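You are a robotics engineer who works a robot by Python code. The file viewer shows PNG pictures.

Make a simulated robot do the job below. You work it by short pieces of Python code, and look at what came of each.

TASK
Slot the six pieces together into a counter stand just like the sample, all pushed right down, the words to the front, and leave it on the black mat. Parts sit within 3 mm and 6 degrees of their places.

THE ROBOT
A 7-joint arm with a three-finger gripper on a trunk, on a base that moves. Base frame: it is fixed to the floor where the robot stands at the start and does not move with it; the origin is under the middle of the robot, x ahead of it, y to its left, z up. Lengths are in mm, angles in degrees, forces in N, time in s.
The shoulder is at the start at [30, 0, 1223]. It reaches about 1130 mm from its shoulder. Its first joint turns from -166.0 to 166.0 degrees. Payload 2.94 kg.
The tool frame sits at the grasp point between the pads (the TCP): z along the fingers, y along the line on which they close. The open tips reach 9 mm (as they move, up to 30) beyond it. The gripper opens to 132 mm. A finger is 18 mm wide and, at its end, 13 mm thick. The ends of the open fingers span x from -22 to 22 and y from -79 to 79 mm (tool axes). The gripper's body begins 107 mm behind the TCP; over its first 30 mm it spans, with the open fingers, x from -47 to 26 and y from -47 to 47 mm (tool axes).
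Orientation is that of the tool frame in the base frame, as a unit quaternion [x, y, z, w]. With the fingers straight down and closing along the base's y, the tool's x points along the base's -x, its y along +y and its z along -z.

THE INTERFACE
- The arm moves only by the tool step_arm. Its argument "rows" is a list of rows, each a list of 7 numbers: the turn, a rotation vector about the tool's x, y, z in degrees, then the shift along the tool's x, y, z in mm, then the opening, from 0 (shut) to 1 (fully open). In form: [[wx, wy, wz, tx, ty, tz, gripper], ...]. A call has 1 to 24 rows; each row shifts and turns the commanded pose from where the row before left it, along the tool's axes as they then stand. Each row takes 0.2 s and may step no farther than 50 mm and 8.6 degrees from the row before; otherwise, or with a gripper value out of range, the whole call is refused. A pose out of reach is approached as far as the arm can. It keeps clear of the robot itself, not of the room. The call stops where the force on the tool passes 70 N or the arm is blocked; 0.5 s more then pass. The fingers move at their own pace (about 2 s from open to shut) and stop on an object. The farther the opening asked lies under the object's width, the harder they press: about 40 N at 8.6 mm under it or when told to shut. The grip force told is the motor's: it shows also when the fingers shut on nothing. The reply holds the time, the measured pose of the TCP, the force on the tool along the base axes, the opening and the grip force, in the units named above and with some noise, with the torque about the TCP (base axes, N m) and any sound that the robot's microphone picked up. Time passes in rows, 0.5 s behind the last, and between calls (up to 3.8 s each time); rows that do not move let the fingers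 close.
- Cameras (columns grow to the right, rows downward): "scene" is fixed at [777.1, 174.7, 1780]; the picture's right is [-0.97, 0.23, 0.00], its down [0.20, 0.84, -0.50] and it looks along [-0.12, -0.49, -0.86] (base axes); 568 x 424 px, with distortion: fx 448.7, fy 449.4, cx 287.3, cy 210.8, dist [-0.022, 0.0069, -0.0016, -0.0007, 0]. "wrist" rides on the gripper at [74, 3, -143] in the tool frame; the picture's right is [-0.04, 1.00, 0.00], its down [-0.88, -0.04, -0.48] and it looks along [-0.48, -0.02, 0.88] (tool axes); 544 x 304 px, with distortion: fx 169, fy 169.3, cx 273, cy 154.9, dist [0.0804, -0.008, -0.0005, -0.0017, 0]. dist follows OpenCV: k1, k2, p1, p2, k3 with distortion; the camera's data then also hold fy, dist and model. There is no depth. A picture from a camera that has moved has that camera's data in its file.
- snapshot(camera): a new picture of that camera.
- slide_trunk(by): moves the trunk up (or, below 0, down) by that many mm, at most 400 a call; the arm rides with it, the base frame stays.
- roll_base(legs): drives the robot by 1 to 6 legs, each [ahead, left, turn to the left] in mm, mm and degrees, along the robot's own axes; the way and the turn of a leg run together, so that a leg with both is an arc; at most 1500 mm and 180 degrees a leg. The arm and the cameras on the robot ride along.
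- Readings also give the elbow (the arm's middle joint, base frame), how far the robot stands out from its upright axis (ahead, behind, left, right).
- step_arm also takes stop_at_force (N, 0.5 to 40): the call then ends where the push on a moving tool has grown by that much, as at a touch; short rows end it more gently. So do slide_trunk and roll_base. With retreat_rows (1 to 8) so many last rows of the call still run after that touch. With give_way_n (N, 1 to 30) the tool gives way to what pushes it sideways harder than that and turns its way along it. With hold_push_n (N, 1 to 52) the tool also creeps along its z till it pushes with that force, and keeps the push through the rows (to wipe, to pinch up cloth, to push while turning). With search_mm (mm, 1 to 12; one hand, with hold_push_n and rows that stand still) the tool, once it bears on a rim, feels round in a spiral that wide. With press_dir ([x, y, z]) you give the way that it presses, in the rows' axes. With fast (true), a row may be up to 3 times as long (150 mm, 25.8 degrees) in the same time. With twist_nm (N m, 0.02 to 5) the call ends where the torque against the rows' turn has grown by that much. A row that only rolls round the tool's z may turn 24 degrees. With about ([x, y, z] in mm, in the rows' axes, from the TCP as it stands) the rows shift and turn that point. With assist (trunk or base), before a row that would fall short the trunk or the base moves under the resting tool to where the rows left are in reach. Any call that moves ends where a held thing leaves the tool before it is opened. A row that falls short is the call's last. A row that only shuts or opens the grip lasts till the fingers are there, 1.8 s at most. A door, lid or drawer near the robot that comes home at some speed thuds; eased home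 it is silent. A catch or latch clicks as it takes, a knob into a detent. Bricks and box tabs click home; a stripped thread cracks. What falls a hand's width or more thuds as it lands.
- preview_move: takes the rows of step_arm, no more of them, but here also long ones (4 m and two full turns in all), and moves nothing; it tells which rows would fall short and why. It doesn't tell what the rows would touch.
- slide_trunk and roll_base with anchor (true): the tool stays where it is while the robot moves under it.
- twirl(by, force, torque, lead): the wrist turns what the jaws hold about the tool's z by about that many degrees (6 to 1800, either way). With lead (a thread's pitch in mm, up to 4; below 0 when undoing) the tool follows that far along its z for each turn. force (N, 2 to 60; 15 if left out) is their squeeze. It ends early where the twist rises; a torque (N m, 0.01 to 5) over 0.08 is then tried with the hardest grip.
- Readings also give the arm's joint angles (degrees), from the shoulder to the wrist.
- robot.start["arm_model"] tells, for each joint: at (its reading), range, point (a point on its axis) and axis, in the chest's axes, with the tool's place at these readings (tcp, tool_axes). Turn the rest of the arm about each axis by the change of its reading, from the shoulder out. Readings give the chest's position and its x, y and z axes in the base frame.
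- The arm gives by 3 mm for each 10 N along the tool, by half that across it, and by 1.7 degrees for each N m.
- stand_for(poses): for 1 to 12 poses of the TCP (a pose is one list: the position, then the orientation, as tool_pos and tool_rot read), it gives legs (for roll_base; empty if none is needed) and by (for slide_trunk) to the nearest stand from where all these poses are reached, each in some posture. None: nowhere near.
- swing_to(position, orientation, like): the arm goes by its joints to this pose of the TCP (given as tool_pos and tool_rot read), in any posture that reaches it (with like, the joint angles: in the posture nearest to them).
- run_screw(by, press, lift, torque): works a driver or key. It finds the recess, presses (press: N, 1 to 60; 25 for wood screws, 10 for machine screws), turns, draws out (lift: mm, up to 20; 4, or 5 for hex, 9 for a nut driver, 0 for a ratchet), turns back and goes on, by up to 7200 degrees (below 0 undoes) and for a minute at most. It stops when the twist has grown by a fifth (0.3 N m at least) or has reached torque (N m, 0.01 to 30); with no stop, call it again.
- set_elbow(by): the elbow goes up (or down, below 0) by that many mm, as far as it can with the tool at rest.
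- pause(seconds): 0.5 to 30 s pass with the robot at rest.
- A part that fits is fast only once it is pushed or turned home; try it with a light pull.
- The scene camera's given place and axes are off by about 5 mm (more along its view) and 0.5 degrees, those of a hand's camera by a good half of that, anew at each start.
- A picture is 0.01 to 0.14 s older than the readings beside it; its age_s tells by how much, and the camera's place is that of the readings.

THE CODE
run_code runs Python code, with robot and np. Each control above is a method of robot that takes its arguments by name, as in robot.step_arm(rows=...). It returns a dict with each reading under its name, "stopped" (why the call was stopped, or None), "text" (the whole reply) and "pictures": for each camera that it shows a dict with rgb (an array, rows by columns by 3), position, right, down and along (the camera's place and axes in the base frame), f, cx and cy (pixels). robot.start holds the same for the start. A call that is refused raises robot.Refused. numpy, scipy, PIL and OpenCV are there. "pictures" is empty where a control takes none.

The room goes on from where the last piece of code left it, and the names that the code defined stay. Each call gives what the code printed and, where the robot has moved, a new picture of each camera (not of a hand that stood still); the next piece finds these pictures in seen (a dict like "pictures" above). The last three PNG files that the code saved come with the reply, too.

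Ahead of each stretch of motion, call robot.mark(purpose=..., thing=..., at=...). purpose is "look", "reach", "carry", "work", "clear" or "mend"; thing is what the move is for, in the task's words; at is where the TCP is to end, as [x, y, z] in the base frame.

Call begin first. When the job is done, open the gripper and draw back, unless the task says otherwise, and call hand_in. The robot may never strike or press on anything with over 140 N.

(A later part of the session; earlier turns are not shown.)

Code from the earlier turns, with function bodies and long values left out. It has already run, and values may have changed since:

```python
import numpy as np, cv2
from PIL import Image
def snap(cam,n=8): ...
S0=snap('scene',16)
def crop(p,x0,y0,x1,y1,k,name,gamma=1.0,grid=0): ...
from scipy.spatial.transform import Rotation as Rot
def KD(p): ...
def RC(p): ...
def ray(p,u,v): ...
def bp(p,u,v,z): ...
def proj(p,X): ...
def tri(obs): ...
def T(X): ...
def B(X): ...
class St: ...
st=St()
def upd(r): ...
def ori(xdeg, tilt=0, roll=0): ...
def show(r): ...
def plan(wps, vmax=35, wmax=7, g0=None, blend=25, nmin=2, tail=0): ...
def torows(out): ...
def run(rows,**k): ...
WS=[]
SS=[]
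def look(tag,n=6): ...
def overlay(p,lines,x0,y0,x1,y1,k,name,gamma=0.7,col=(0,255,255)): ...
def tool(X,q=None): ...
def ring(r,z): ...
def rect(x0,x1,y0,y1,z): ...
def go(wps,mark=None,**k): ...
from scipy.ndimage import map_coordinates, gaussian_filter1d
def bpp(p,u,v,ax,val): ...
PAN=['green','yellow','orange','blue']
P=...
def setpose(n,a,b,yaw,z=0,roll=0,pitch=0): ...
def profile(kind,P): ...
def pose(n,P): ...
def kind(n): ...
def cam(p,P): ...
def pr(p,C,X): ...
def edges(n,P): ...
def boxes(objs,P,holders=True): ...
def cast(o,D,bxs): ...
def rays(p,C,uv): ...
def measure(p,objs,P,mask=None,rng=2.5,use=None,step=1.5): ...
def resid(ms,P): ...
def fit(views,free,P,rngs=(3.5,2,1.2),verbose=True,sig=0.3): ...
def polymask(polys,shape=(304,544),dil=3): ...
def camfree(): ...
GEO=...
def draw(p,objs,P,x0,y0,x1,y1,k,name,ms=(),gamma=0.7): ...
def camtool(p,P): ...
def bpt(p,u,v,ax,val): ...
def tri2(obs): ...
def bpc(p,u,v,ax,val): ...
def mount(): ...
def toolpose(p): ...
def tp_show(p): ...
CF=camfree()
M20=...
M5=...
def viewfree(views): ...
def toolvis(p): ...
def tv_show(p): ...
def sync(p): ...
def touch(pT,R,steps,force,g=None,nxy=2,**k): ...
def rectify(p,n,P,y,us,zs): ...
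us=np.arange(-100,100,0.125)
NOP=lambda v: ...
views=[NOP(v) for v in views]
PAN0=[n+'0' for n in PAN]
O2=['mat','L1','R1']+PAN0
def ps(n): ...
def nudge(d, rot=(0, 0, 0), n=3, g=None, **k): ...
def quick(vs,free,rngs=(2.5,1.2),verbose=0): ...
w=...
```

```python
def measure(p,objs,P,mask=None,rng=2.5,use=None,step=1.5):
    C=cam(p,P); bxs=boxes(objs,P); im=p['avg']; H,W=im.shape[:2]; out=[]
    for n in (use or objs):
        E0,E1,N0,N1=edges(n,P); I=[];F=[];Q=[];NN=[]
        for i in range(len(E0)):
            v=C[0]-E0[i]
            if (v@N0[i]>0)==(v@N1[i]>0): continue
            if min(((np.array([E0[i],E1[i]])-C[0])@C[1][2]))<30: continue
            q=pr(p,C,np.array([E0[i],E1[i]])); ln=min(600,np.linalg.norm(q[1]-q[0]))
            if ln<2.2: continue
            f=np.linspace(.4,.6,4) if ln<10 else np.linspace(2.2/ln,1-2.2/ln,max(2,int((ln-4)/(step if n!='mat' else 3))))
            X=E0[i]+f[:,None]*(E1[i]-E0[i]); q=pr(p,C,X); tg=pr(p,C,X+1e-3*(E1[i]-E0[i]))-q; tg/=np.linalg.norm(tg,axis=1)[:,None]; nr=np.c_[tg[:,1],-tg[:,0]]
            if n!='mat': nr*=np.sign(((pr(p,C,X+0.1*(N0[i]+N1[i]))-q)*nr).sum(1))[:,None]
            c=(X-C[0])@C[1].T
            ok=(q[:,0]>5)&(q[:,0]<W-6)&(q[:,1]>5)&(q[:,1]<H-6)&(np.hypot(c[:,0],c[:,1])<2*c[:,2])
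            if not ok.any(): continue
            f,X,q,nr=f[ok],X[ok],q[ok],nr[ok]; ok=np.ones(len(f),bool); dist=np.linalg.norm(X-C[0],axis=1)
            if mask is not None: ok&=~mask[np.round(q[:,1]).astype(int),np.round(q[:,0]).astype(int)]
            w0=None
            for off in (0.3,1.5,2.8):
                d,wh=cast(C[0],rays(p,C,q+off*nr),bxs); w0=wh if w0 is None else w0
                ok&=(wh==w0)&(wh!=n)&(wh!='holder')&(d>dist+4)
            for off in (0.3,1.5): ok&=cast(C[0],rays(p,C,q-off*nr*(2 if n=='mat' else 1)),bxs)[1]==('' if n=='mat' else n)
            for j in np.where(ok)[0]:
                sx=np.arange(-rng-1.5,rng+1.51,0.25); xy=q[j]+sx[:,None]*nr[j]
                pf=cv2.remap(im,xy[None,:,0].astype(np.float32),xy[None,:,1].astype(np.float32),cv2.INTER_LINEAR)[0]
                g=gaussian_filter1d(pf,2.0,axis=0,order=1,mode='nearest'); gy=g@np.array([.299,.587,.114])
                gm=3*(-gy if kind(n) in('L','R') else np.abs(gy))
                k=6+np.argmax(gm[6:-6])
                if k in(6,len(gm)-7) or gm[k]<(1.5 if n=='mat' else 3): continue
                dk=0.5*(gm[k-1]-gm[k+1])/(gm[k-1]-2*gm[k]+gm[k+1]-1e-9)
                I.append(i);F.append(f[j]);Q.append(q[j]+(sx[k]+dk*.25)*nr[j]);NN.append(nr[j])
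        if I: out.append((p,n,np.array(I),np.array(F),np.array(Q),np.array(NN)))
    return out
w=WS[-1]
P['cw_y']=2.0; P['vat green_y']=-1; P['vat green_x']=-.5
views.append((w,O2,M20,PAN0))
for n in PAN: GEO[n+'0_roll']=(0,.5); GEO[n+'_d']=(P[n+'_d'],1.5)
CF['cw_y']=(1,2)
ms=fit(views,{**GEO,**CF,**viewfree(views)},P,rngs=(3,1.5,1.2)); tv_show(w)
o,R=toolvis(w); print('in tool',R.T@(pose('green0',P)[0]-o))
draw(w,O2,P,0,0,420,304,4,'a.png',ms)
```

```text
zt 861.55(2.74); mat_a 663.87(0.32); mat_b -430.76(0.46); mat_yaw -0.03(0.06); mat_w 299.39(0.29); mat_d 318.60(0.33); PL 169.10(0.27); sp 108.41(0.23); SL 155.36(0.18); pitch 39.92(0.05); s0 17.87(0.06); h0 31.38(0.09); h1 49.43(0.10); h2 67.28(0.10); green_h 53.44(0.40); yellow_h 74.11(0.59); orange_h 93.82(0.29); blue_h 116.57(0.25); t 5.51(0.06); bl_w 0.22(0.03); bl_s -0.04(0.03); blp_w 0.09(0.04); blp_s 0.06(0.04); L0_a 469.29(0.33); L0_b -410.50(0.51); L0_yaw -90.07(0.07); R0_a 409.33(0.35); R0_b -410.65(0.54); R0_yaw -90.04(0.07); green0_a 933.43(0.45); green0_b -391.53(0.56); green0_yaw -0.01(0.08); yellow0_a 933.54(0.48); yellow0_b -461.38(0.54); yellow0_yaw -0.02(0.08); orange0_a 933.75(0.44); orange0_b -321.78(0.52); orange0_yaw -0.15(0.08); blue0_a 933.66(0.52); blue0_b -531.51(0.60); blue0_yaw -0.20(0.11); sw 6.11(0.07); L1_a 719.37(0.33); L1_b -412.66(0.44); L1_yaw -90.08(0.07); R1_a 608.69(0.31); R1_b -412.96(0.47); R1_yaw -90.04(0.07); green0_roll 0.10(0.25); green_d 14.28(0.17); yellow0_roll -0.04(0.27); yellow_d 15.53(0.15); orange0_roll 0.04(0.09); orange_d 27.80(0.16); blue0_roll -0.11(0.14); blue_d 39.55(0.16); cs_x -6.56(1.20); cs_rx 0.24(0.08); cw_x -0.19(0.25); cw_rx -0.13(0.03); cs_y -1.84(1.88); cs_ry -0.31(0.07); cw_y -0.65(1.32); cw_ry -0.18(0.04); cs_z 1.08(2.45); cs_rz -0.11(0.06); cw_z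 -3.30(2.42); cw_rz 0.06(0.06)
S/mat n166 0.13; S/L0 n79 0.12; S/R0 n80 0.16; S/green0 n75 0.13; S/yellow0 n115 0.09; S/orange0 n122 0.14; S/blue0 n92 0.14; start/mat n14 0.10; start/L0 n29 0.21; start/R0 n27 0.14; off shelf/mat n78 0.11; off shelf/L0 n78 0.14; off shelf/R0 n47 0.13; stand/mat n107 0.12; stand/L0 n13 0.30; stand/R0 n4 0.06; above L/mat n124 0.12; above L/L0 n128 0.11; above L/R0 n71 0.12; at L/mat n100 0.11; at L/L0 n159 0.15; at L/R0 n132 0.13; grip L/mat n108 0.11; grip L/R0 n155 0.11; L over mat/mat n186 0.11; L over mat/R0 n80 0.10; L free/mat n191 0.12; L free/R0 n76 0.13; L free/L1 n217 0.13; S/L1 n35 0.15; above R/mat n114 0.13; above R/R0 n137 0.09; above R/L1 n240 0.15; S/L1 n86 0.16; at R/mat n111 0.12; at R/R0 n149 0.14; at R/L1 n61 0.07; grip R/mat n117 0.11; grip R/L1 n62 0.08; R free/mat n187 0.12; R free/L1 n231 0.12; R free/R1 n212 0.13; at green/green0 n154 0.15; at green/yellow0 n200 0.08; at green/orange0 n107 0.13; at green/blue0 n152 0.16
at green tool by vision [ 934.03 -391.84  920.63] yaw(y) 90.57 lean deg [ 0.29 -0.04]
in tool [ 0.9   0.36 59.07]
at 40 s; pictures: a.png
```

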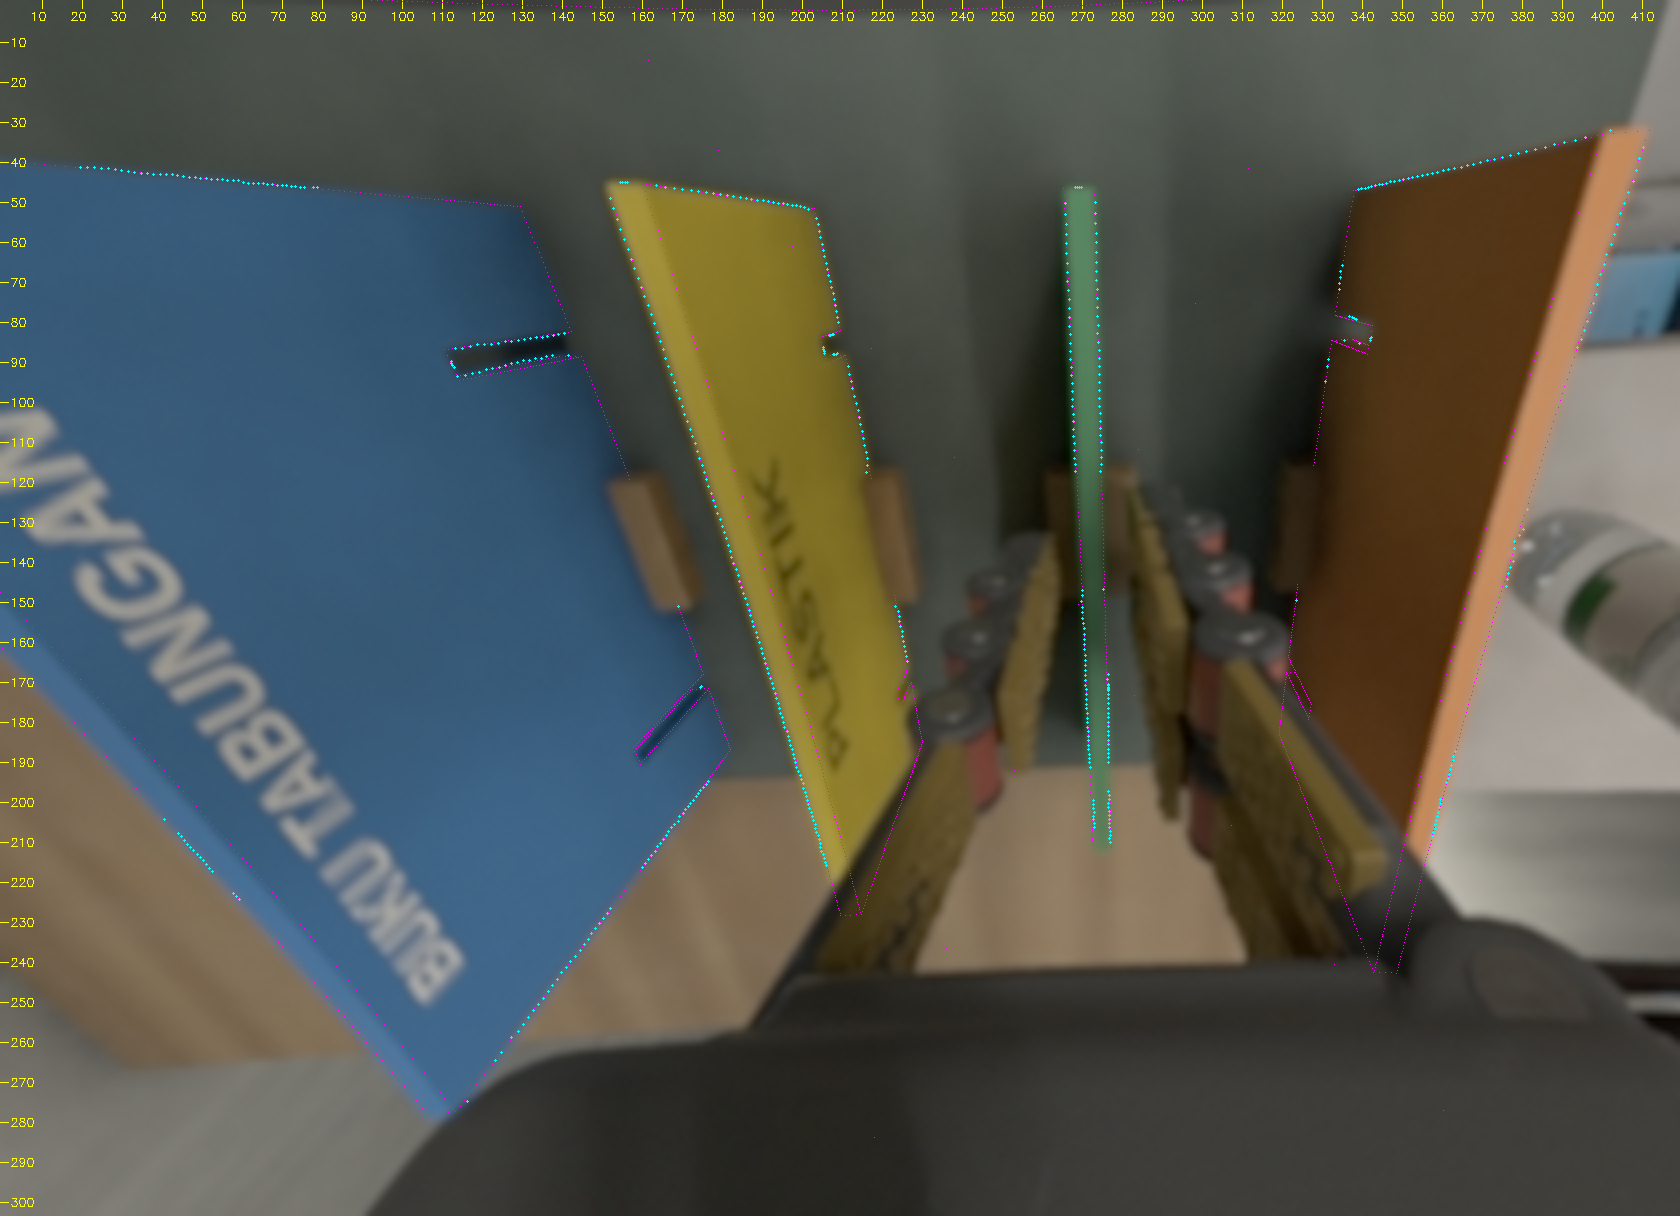

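```python
import io
w=WS[-1]; ims=[]
def plot(curves,name,W=1500,H=260):
    out=[]
    for lab,x,y in curves:
        c=np.full((H,W,3),255,np.uint8); X=(x-x[0])/(x[-1]-x[0])*(W-1); Y=H-10-(y-y.min())/(np.ptp(y)+1e-9)*(H-40)
        for t in np.arange(np.ceil(x[0]/5)*5,x[-1],5):
            xx=int((t-x[0])/(x[-1]-x[0])*(W-1)); cv2.line(c,(xx,0),(xx,H),(210,210,210),1); cv2.putText(c,'%d'%t,(xx-10,H-2),0,.35,(0,0,0),1)
        cv2.polylines(c,[np.c_[X,Y].astype(np.int32)],False,(200,0,0),1,cv2.LINE_AA); cv2.putText(c,lab,(5,15),0,.5,(0,0,0),1); out.append(c)
    Image.fromarray(np.vstack(out)).save(name)
cs=[]
for p,n,y,zr in [(w,'blue0',2.8,(22,34)),(w,'yellow0',2.8,(4,9)),(w,'orange0',-2.8,(10,18)),(S0,'blue0',2.8,(18,32)),(S0,'orange0',2.8,(12,22))]:
    pf=rectify(p,n,P,y,us,np.arange(*zr,0.5)).mean(0)@[.299,.587,.114]; cs.append((n,us,pf))
    g=np.abs(gaussian_filter1d(pf,4,order=1)); pk=[us[i] for i in range(8,len(us)-8) if g[i]==g[i-8:i+9].max() and g[i]>0.15*g.max() and abs(us[i])>45]
    print(n,np.array(pk))
plot(cs,'a.png')
im=np.vstack([rectify(w,'blue0',P,2.8,np.arange(-95,-35,.05),np.arange(48,-8,-.05))]); Image.fromarray((np.clip(im/140,0,1)*255).astype(np.uint8)).save('b.png')
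```

```text
blue0 [-84.5  -57.12 -52.25  53.    57.5   84.75]
yellow0 [-87.38 -84.62 -57.   -52.38  52.5   57.75  64.25  85.75  94.12]
orange0 [-84.62 -57.88 -52.62  57.75  69.12  85.5 ]
blue0 [-85.12 -57.75 -53.25  52.12  57.25  84.88  92.62]
orange0 [-94.38 -85.12 -57.62 -52.38  52.25  57.38  85.12  94.88]
at 40 s; pictures: a.png, b.png
```

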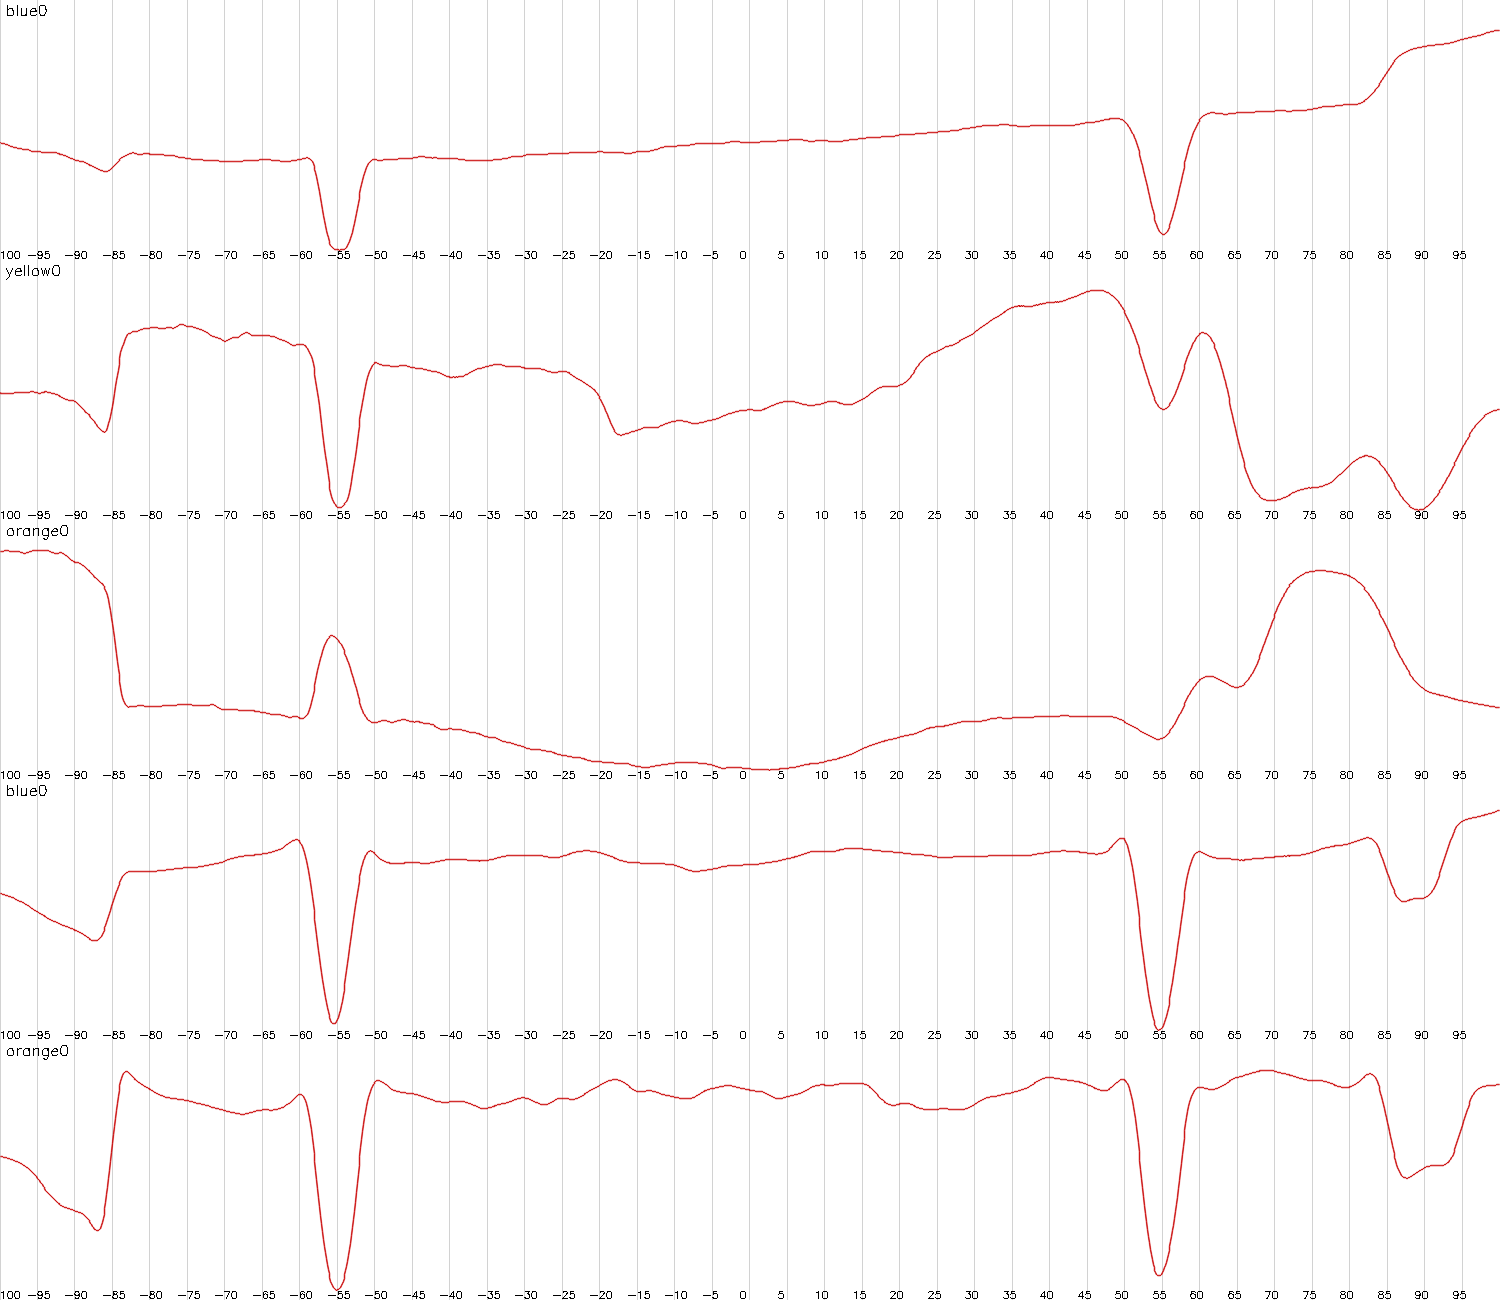

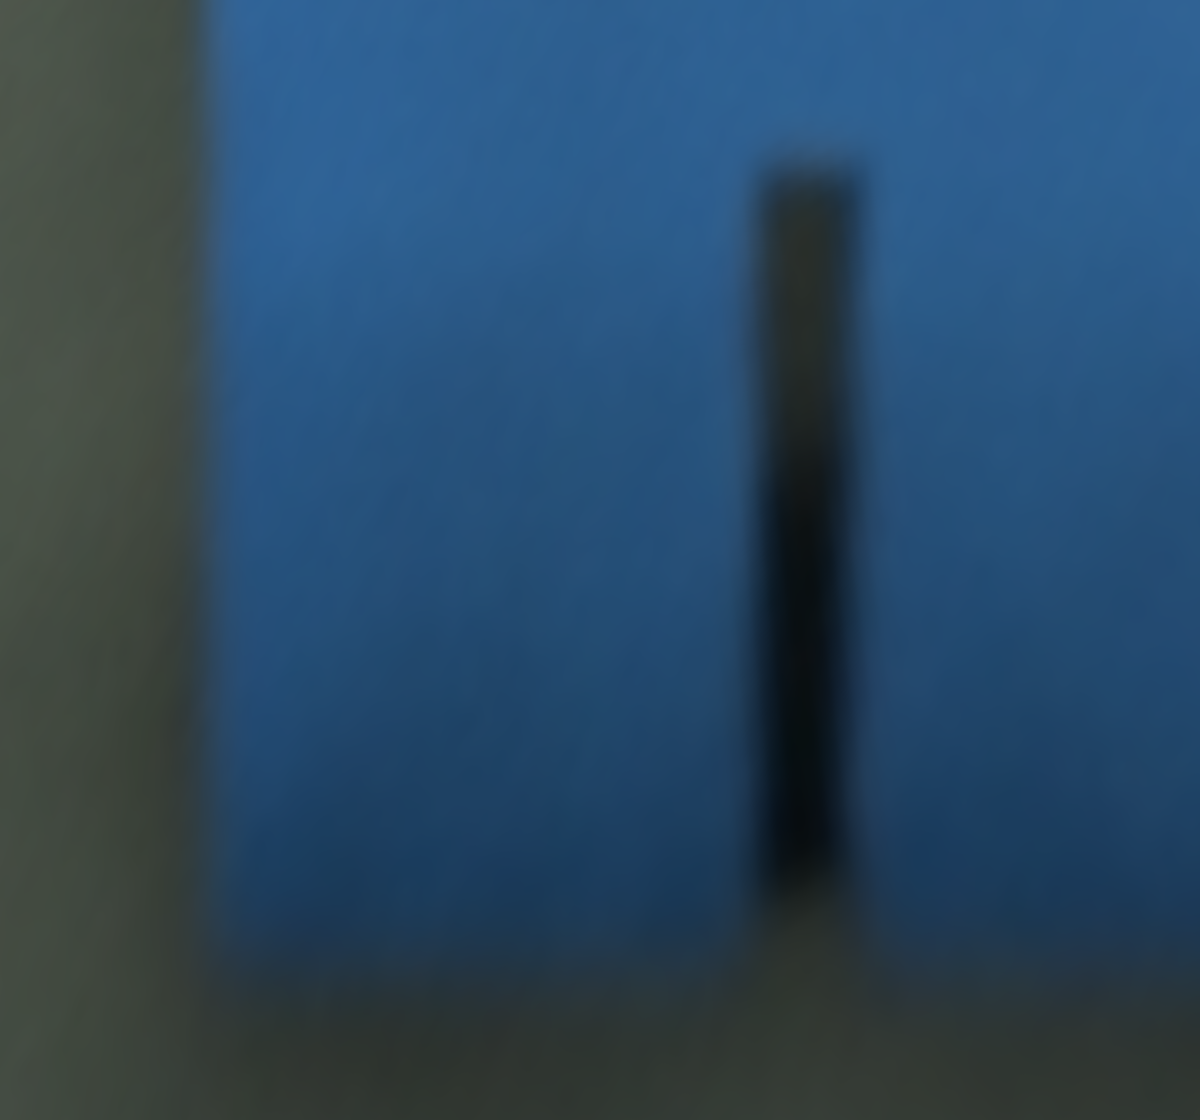

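```python
P['sp']=109.8; P['sw']=5.9; GEO.pop('sp'); 
for n in PAN: GEO.pop(n+'_d')
P.update(green_d=15.5,yellow_d=16,orange_d=28,blue_d=40)
def slot(i,Ln='L1',Rn='R1'):
    u=-P['SL']/2+P['s0']+i*P['pitch']; q=[pose(n,P)[0]+pose(n,P)[1]@[u,0,0] for n in(Ln,Rn)]
    d=q[0]-q[1]; return (q[0]+q[1])/2,np.degrees(np.arctan2(d[1],d[0])),np.linalg.norm(d)
robot.mark(purpose='reach',thing='green panel',at=st.p.tolist())
r=run([[0,0,0,0,0,0,0.0],[0,0,0,0,0,0,0.0]])
w,sc=look('grip green')
OTH=['yellow0','orange0','blue0']
ms=quick([(w,O2,M5,OTH)],{}); tv_show(w)
o,R=toolvis(w); HOLD=(R.T@(pose('green0',P)[0]-o),R.T@pose('green0',P)[1]); print('in tool',HOLD[0])
if 4.5<st.r['grip_width']<6:
    sync(w); p0=T(st.p); c,yw,_=slot(0); Rg=ori(180.56+0.1); off=p0-pose('green0',P)[0]
    r=go([(p0+[0,0,88],Rg,0),(c+off+[0,0,88],Rg,0),(c+off+[0,0,P['h0']+6],Rg,0)],('carry','green panel',c+off),vmax=28,blend=22)
    w,sc=look('green over'); tp_show(w)
```

```text
stop: None | T [ 932.49 -391.13  922.  ] yaw(y-axis) 90.56 z-axis [0.0038, -0.0024, -1.0] F [-0.17  0.14 -0.7 ] M [0.02, -0.05, -0.01] w 4.6 ff 38.1 t 41.3
grip green tool by vision [ 933.77 -392.02  920.99] yaw(y) 90.54 lean deg [ 0.06 -0.18]
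in tool [ 0.39  0.68 59.44]
stop: None | T [ 664.6  -352.37  958.3 ] yaw(y-axis) 90.56 z-axis [0.0036, -0.0044, -1.0] F [-0.41  0.49 -0.4 ] M [-0.01, 0.01, -0.05] w 4.6 ff 38.1 t 45.2
tool by cam [ 663.66 -352.55  958.08] yaw(y) 90.55 lean deg [ 0.1  -0.12]
at 45 s; pictures: scene, wrist
```

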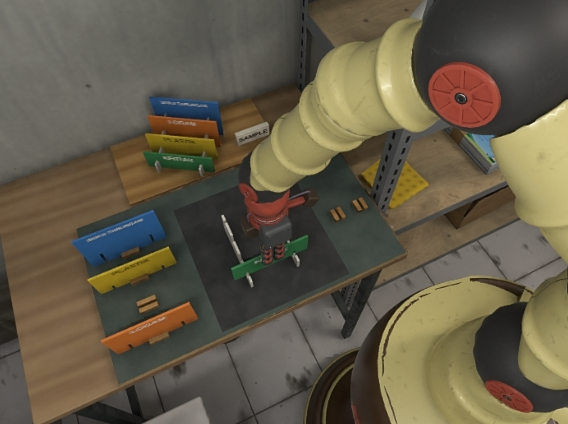

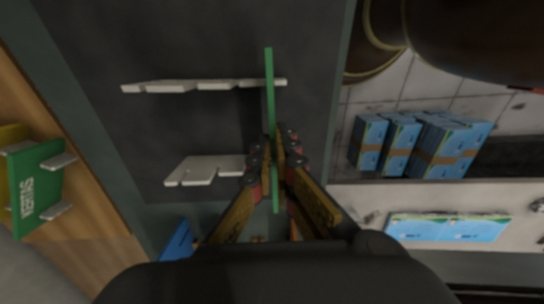

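```python
def held(n,w):
    o,R=toolvis(w); x=o+R@HOLD[0]; e=Rot.from_matrix(R@HOLD[1]).as_euler('ZYX',degrees=True); setpose(n,x[0],x[1],e[0],x[2]-P['zt'],e[2],e[1])
    return {n+'_a':3,n+'_b':3,n+'_yaw':1,n+'_z':(P[n+'_z'],.4),n+'_pit':(e[1],.15),n+'_roll':(e[2],.2)}
def armmask(sc,w):
    o,R=toolvis(w); C=cam(sc,P); m=np.zeros((424,568),np.uint8)
    el=T(st.r['elbow']); wr=o+R@[0,0,-268]; sh=T(np.array(st.r['chest position'])+[28,0,0])
    cube=np.array([[x,y,z] for x in(-1,1) for y in(-1,1) for z in(-1,1)])
    for pts in [(cube*[25,st.r['grip_width']/2+22,45]+[0,0,-15])@R.T+o,(cube*[40,48,70]+[-8,0,-125])@R.T+o,(cube*[40,16,28]+[60,3,-160])@R.T+o,np.vstack([cube*40+o+R@[0,0,-200],cube*42+wr]),np.vstack([cube*42+wr,cube*58+el]),np.vstack([cube*60+sh,cube*58+el])]:
        cv2.fillConvexPoly(m,cv2.convexHull(np.clip(pr(sc,C,pts),-2000,2000).astype(np.int32)),1)
    return m>0
def align(n,i,objs,w,sc,others=('mat','L1','R1'),extra={}):
    quick([(w,[x for x in objs if x!=n],M5|polymask([[(261,30),(278,30),(284,225),(266,225)]]),list(others))],{},rngs=(2.5,))
    fr=held(n,w)
    ms=quick([(w,objs,M5,list(others)+[n])],{**fr,**extra},rngs=(2,1.2)); tv_show(w); ps(n)
    c,yw,sp_=slot(i); err=pose(n,P)[0]-c; ey=P[n+'_yaw']-yw; print('wrist: off',err,'yaw off %.2f'%ey,'spacing %.2f'%sp_,[(m[1],len(r),round(float(1.48*np.median(np.abs(r))),2)) for m,r in zip(ms,resid(ms,P))])
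    draw(w,objs,P,105,30,305,230,7,'a.png',ms)
    Q=dict(P); m2=fit([(sc,objs,armmask(sc,w),[n])],{n+'_a':3,n+'_b':3,n+'_yaw':1},Q,rngs=(1.5,1.2),verbose=0)
    print('scene: off',pose(n,Q)[0]-c,'yaw off %.2f'%(Q[n+'_yaw']-yw))
    draw(sc,objs,P,200,170,325,300,9,'b.png',m2)
    return err,ey
O3=['mat','L1','R1','green1']+OTH
err,ey=align('green1',0,O3,WS[-1],SS[-1])
```

```text
green over tool by vision [ 663.9  -352.36  958.91] yaw(y) 90.61 lean deg [ 0.2  -0.14]
green1 [ 663.88 -352.55   38.82    0.56   -0.34   -0.06]
wrist: off [-0.21  0.44 38.82] yaw off 0.40 spacing 110.73 [('mat', 168, 0.16), ('L1', 103, 0.21), ('R1', 195, 0.16), ('green1', 145, 0.15)]
scene: off [ 1.7  -0.03 38.82] yaw off 0.46
at 45 s; pictures: a.png, b.png
```

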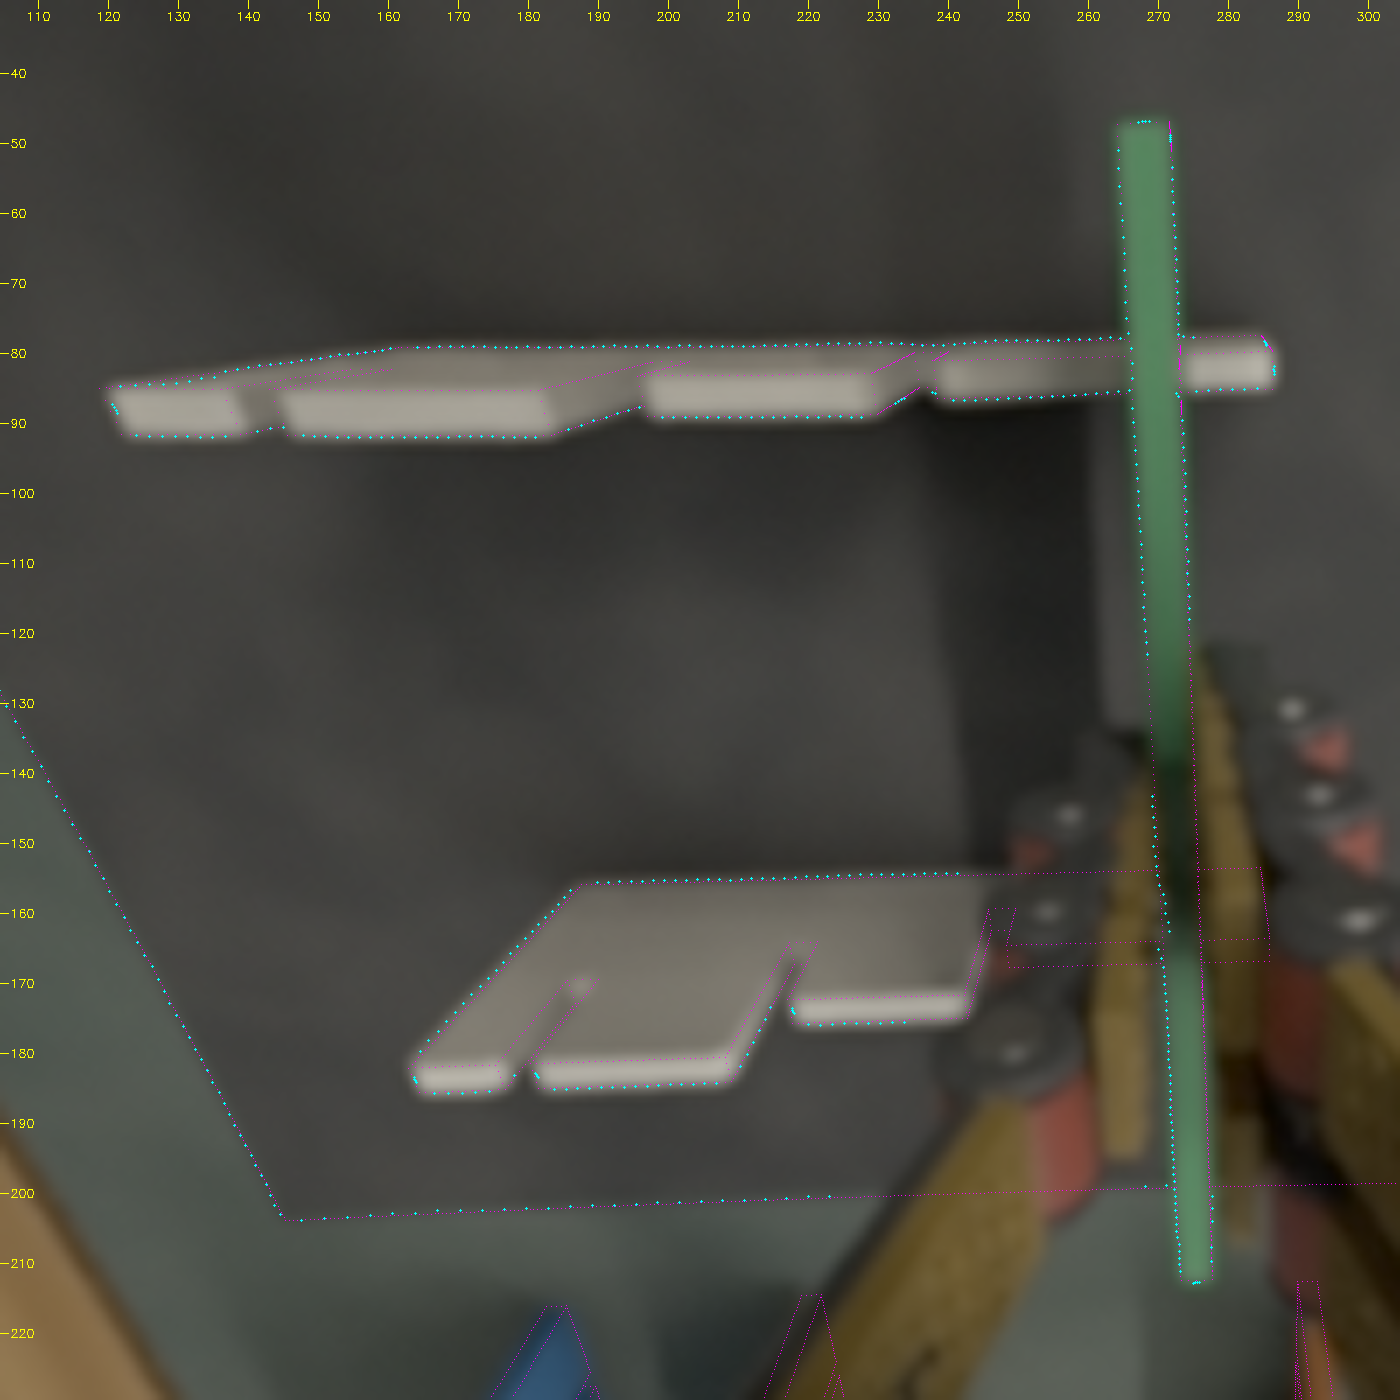

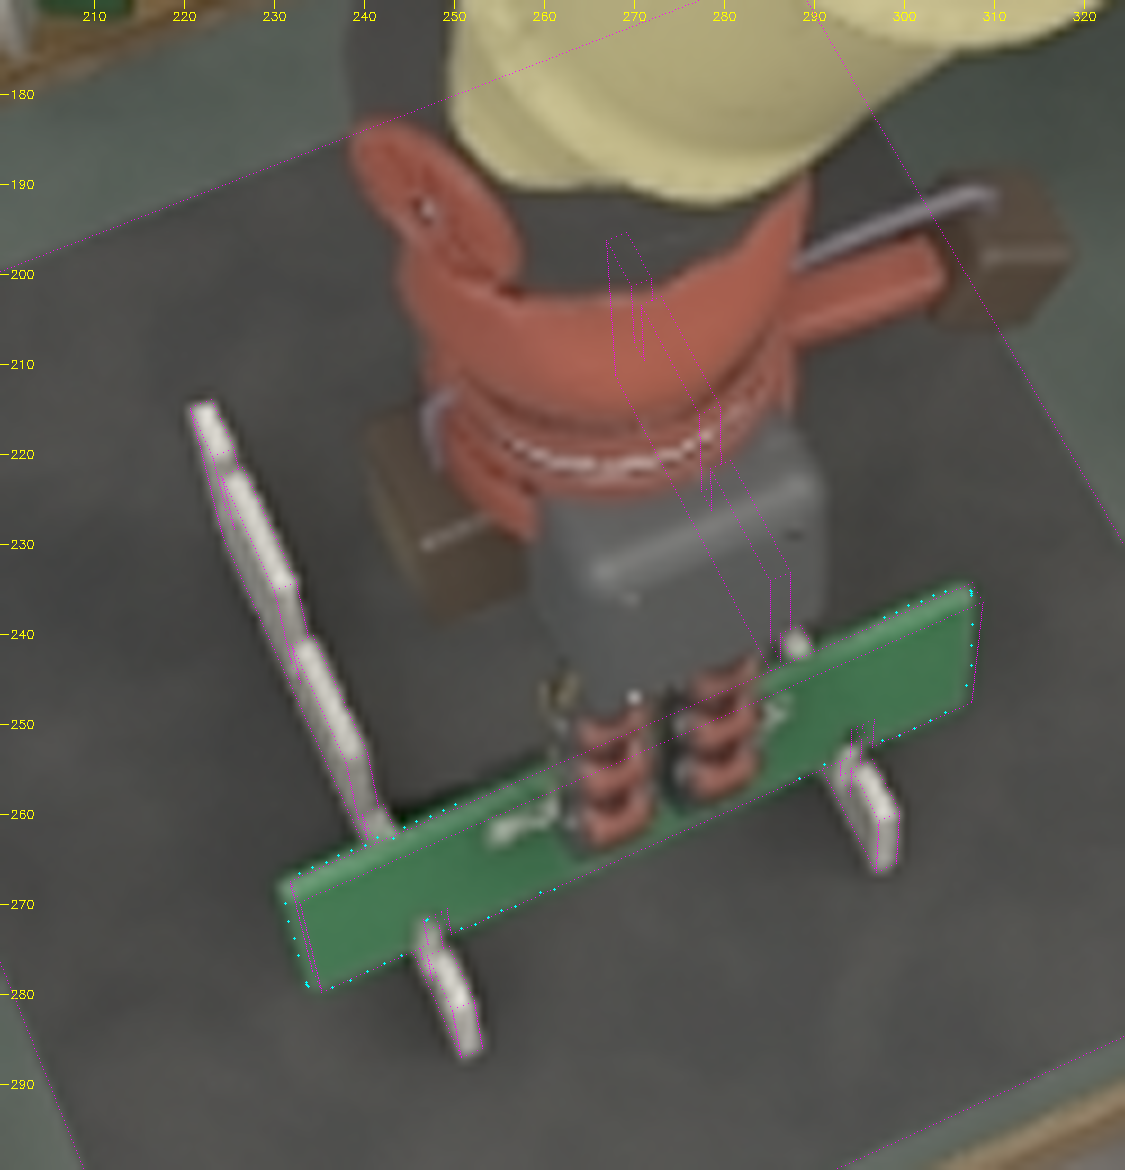

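```python
w=WS[-1]; sc=SS[-1]
Q=dict(P); m2=fit([(sc,O3,armmask(sc,w),['L1','R1','green1'])],{'L1_a':3,'R1_a':3,'L1_b':3,'R1_b':3,'green1_a':3,'green1_b':3,'green1_yaw':1,'PL':3},Q,rngs=(1.5,1.2))
Q=dict(P)
fr={'green1_a':3,'green1_b':3,'green1_yaw':1,'green1_z':(38,2),'green1_pit':(0,1),'green1_roll':(0,1)}
vv=views+[(w,O3,M5,['mat','L1','R1','green1']),(sc,O3,armmask(sc,w),['mat','L1','R1','green1'])]
m2=fit(vv,{**GEO,**CF,**viewfree(vv),**fr},Q,rngs=(1.5,1.2))
draw(sc,O3,Q,215,205,320,295,13,'b.png',m2)
a=np.hstack([crop(q,250,35,295,225,7,'t.png',0.7,10) for q in WS[-3:]]); Image.fromarray(a).save('a.png')
```

```text
L1_a 719.41(0.09); R1_a 609.08(0.19); L1_b -412.48(0.25); R1_b -412.57(0.31); green1_a 665.72(0.17); green1_b -353.05(0.12); green1_yaw 0.66(0.11); PL 169.81(0.34)
S/L1 n74 0.13; S/R1 n22 0.08; S/green1 n57 0.16
zt 860.79(2.72); mat_a 663.89(0.28); mat_b -430.89(0.33); mat_yaw -0.02(0.06); mat_w 299.91(0.24); mat_d 319.55(0.27); PL 170.33(0.15); SL 155.72(0.15); pitch 39.98(0.05); s0 17.88(0.06); h0 31.67(0.09); h1 49.78(0.09); h2 67.62(0.09); green_h 53.88(0.35); yellow_h 74.50(0.59); orange_h 94.27(0.27); blue_h 116.89(0.23); t 5.52(0.06); bl_w 0.19(0.03); bl_s -0.02(0.02); blp_w 0.07(0.05); blp_s -0.02(0.04); L0_a 468.92(0.28); L0_b -410.62(0.37); L0_yaw -90.05(0.07); R0_a 408.85(0.31); R0_b -410.85(0.40); R0_yaw -90.03(0.06); green0_a 934.00(0.39); green0_b -391.23(0.47); green0_yaw 0.05(0.08); yellow0_a 934.20(0.41); yellow0_b -461.48(0.48); yellow0_yaw 0.03(0.08); orange0_a 934.28(0.38); orange0_b -321.38(0.47); orange0_yaw -0.13(0.08); blue0_a 934.40(0.45); blue0_b -531.88(0.53); blue0_yaw -0.48(0.10); sw 6.11(0.07); L1_a 719.50(0.29); L1_b -412.85(0.33); L1_yaw -90.08(0.07); R1_a 608.79(0.27); R1_b -413.20(0.33); R1_yaw -89.96(0.07); green0_roll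 0.38(0.14); yellow0_roll 0.02(0.26); orange0_roll 0.08(0.08); blue0_roll -0.01(0.13); cs_x -3.56(1.00); cs_rx 0.22(0.06); cw_x -0.36(0.22); cw_rx -0.13(0.03); cs_y -1.38(1.71); cs_ry -0.15(0.06); cw_y -0.64(1.30); cw_ry -0.18(0.04); cs_z -0.59(2.41); cs_rz -0.13(0.06); cw_z -3.21(2.40); cw_rz 0.08(0.06); green1_a 664.83(0.30); green1_b -352.71(0.31); green1_yaw 0.56(0.07); green1_z 38.35(0.41); green1_pit -0.54(0.25); green1_roll 0.10(0.12)
S/mat n166 0.14; S/L0 n78 0.15; S/R0 n81 0.14; S/green0 n76 0.14; S/yellow0 n115 0.11; S/orange0 n121 0.13; S/blue0 n91 0.19; start/mat n14 0.13; start/L0 n29 0.25; start/R0 n27 0.19; off shelf/mat n78 0.10; off shelf/L0 n78 0.17; off shelf/R0 n47 0.17; stand/mat n107 0.12; stand/L0 n13 0.20; stand/R0 n4 0.07; above L/mat n124 0.13; above L/L0 n128 0.14; above L/R0 n79 0.12; at L/mat n100 0.10; at L/L0 n155 0.15; at L/R0 n132 0.13; grip L/mat n108 0.10; grip L/R0 n156 0.12; L over mat/mat n186 0.11; L over mat/R0 n79 0.10; L free/mat n192 0.12; L free/R0 n76 0.13; L free/L1 n213 0.15; S/L1 n34 0.16; above R/mat n114 0.15; above R/R0 n138 0.10; above R/L1 n241 0.15; S/L1 n85 0.16; at R/mat n111 0.12; at R/R0 n149 0.14; at R/L1 n61 0.07; grip R/mat n117 0.11; grip R/L1 n62 0.07; R free/mat n189 0.12; R free/L1 n231 0.14; R free/R1 n213 0.14; at green/green0 n150 0.12; at green/yellow0 n200 0.08; at green/orange0 n108 0.15; at green/blue0 n151 0.15; green over/mat n168 0.12; green over/L1 n105 0.22; green over/R1 n192 0.13; green over/green1 n147 0.14; S/mat n126 0.13; S/L1 n73 0.14; S/R1 n22 0.25; S/green1 n56 0.30
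at 45 s; pictures: b.png, t.png, a.png
```

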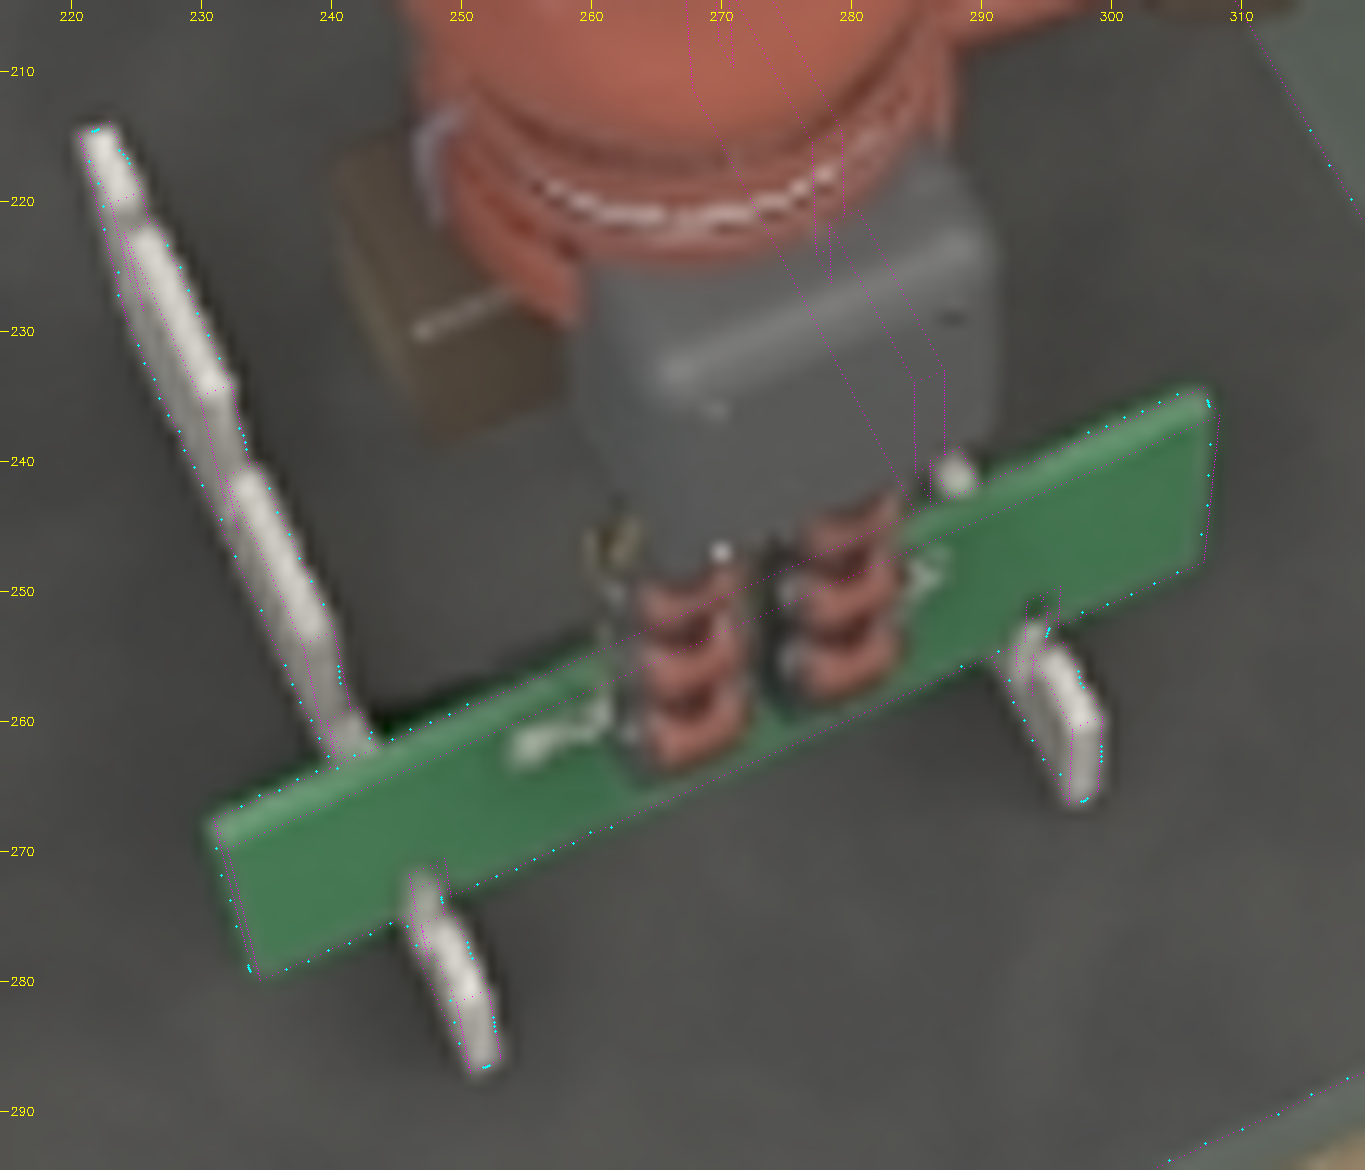

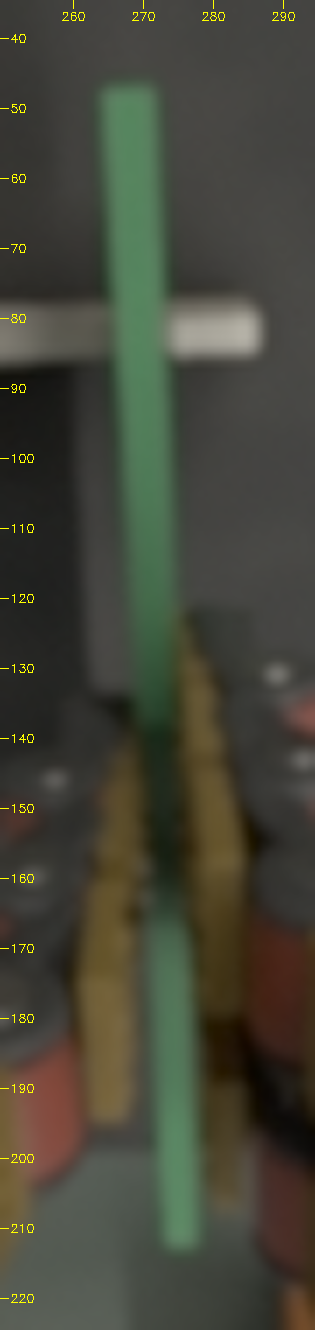

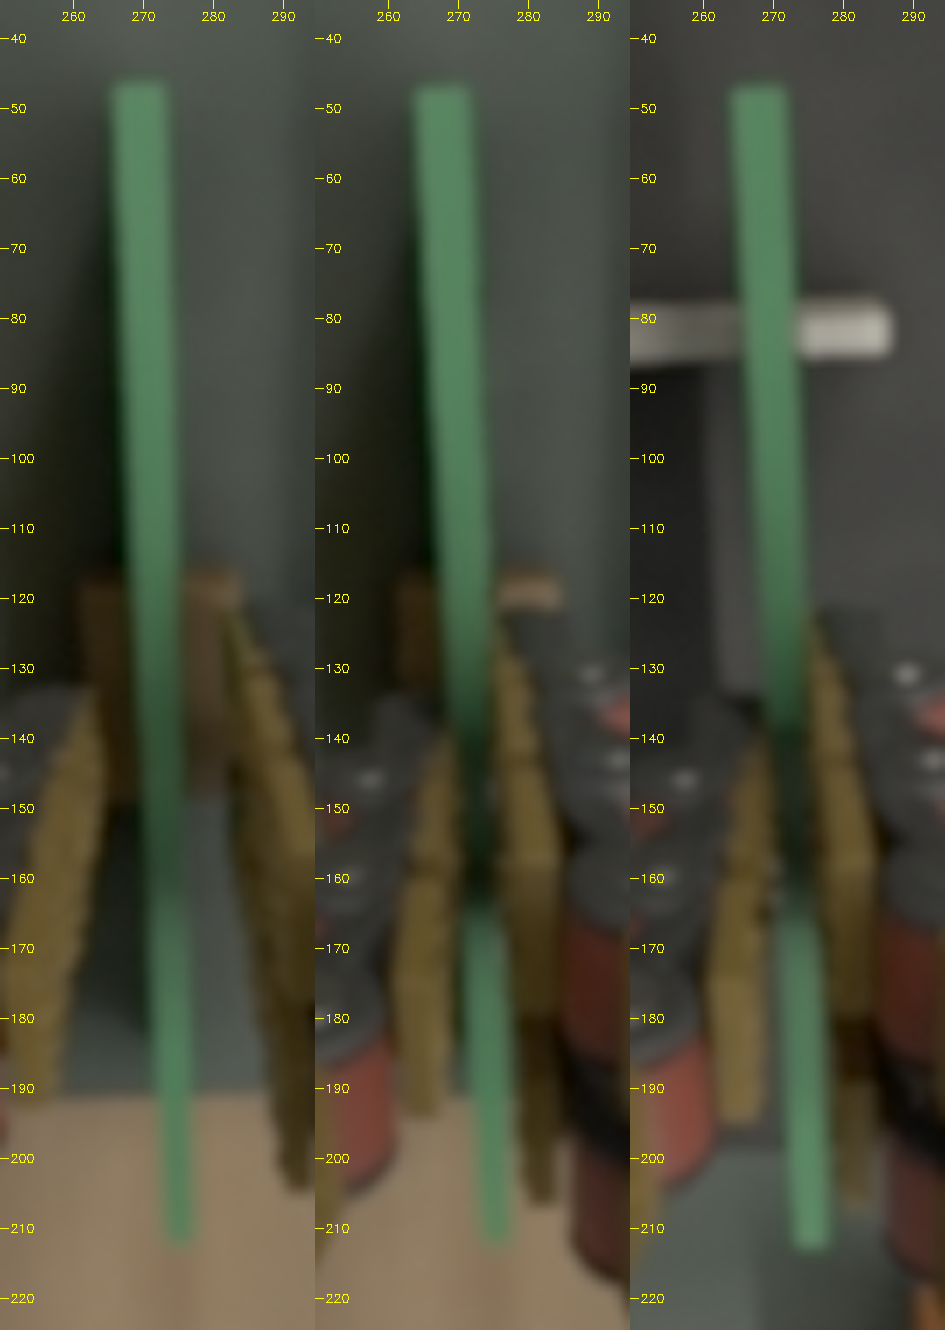

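```python
_measure=measure
def measure(p,objs,P,mask=None,rng=2.5,use=None,step=1.5):
    if 'lin' not in p:
        q=dict(p); q['avg']=(((p['avg']/255+0.055)/1.055)**2.4*600).astype(np.float32); p['lin']=q
    return [(p,)+m[1:] for m in _measure(p['lin'],objs,P,mask,rng,use,step)]
Q=dict(P); Q['sp']=110; G2=dict(GEO); G2['t']=(5.5,.6); G2['sw']=(5.8,.6)
for k in('bl_w','bl_s','blp_w','blp_s'): G2[k]=(0,.2)
m2=fit(vv,{**G2,**CF,**viewfree(vv),**fr},Q,rngs=(1.5,1.2))
draw(sc,O3,Q,215,205,320,295,13,'b.png',m2); draw(w,O3,Q,105,30,305,230,7,'a.png',m2)
```

```text
zt 861.00(2.72); mat_a 663.79(0.28); mat_b -430.90(0.34); mat_yaw -0.00(0.06); mat_w 299.98(0.25); mat_d 319.73(0.28); PL 170.10(0.19); SL 155.66(0.16); pitch 39.87(0.05); s0 17.98(0.08); h0 31.76(0.08); h1 49.78(0.09); h2 67.75(0.09); green_h 54.30(0.41); yellow_h 74.28(0.66); orange_h 94.39(0.35); blue_h 117.24(0.25); t 4.98(0.07); bl_w -0.01(0.03); bl_s -0.04(0.03); blp_w 0.07(0.05); blp_s -0.02(0.04); L0_a 468.96(0.29); L0_b -410.81(0.38); L0_yaw -90.02(0.07); R0_a 409.02(0.31); R0_b -411.00(0.40); R0_yaw -90.04(0.06); green0_a 933.91(0.40); green0_b -391.22(0.49); green0_yaw -0.04(0.08); yellow0_a 934.04(0.42); yellow0_b -461.55(0.49); yellow0_yaw -0.07(0.08); orange0_a 933.99(0.38); orange0_b -321.43(0.47); orange0_yaw -0.10(0.08); blue0_a 934.15(0.46); blue0_b -531.50(0.55); blue0_yaw -0.32(0.10); sw 6.11(0.09); L1_a 719.30(0.29); L1_b -412.88(0.33); L1_yaw -90.06(0.07); R1_a 608.78(0.27); R1_b -413.58(0.33); R1_yaw -89.90(0.07); green0_roll 0.27(0.14); yellow0_roll 0.04(0.30); orange0_roll -0.04(0.10); blue0_roll 0.06(0.15); cs_x -1.98(1.01); cs_rx 0.23(0.06); cw_x -0.35(0.22); cw_rx -0.14(0.03); cs_y -1.60(1.72); cs_ry -0.07(0.06); cw_y -0.58(1.30); cw_ry -0.19(0.04); cs_z -0.15(2.42); cs_rz -0.16(0.06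); cw_z -3.12(2.40); cw_rz 0.08(0.06); green1_a 664.76(0.30); green1_b -352.80(0.31); green1_yaw 0.55(0.07); green1_z 37.71(0.43); green1_pit -0.34(0.23); green1_roll 0.02(0.13)
S/mat n166 0.14; S/L0 n70 0.16; S/R0 n73 0.11; S/green0 n75 0.13; S/yellow0 n107 0.13; S/orange0 n126 0.12; S/blue0 n89 0.16; start/mat n14 0.19; start/L0 n28 0.24; start/R0 n26 0.14; off shelf/mat n79 0.10; off shelf/L0 n74 0.18; off shelf/R0 n44 0.16; stand/mat n102 0.12; stand/L0 n11 0.38; stand/R0 n4 0.25; above L/mat n124 0.13; above L/L0 n128 0.13; above L/R0 n71 0.12; at L/mat n100 0.12; at L/L0 n147 0.16; at L/R0 n126 0.14; grip L/mat n104 0.12; grip L/R0 n151 0.12; L over mat/mat n180 0.10; L over mat/R0 n78 0.09; L free/mat n190 0.12; L free/R0 n76 0.12; L free/L1 n202 0.14; S/L1 n28 0.16; above R/mat n113 0.13; above R/R0 n138 0.12; above R/L1 n240 0.17; S/L1 n72 0.17; at R/mat n101 0.11; at R/R0 n143 0.11; at R/L1 n61 0.12; grip R/mat n105 0.12; grip R/L1 n62 0.06; R free/mat n181 0.11; R free/L1 n208 0.11; R free/R1 n192 0.12; at green/green0 n140 0.11; at green/yellow0 n199 0.09; at green/orange0 n125 0.16; at green/blue0 n60 0.17; green over/mat n167 0.12; green over/L1 n103 0.23; green over/R1 n180 0.12; green over/green1 n135 0.12; S/mat n126 0.13; S/L1 n66 0.17; S/R1 n17 0.21; S/green1 n53 0.19
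at 45 s; pictures: b.png, a.png
```

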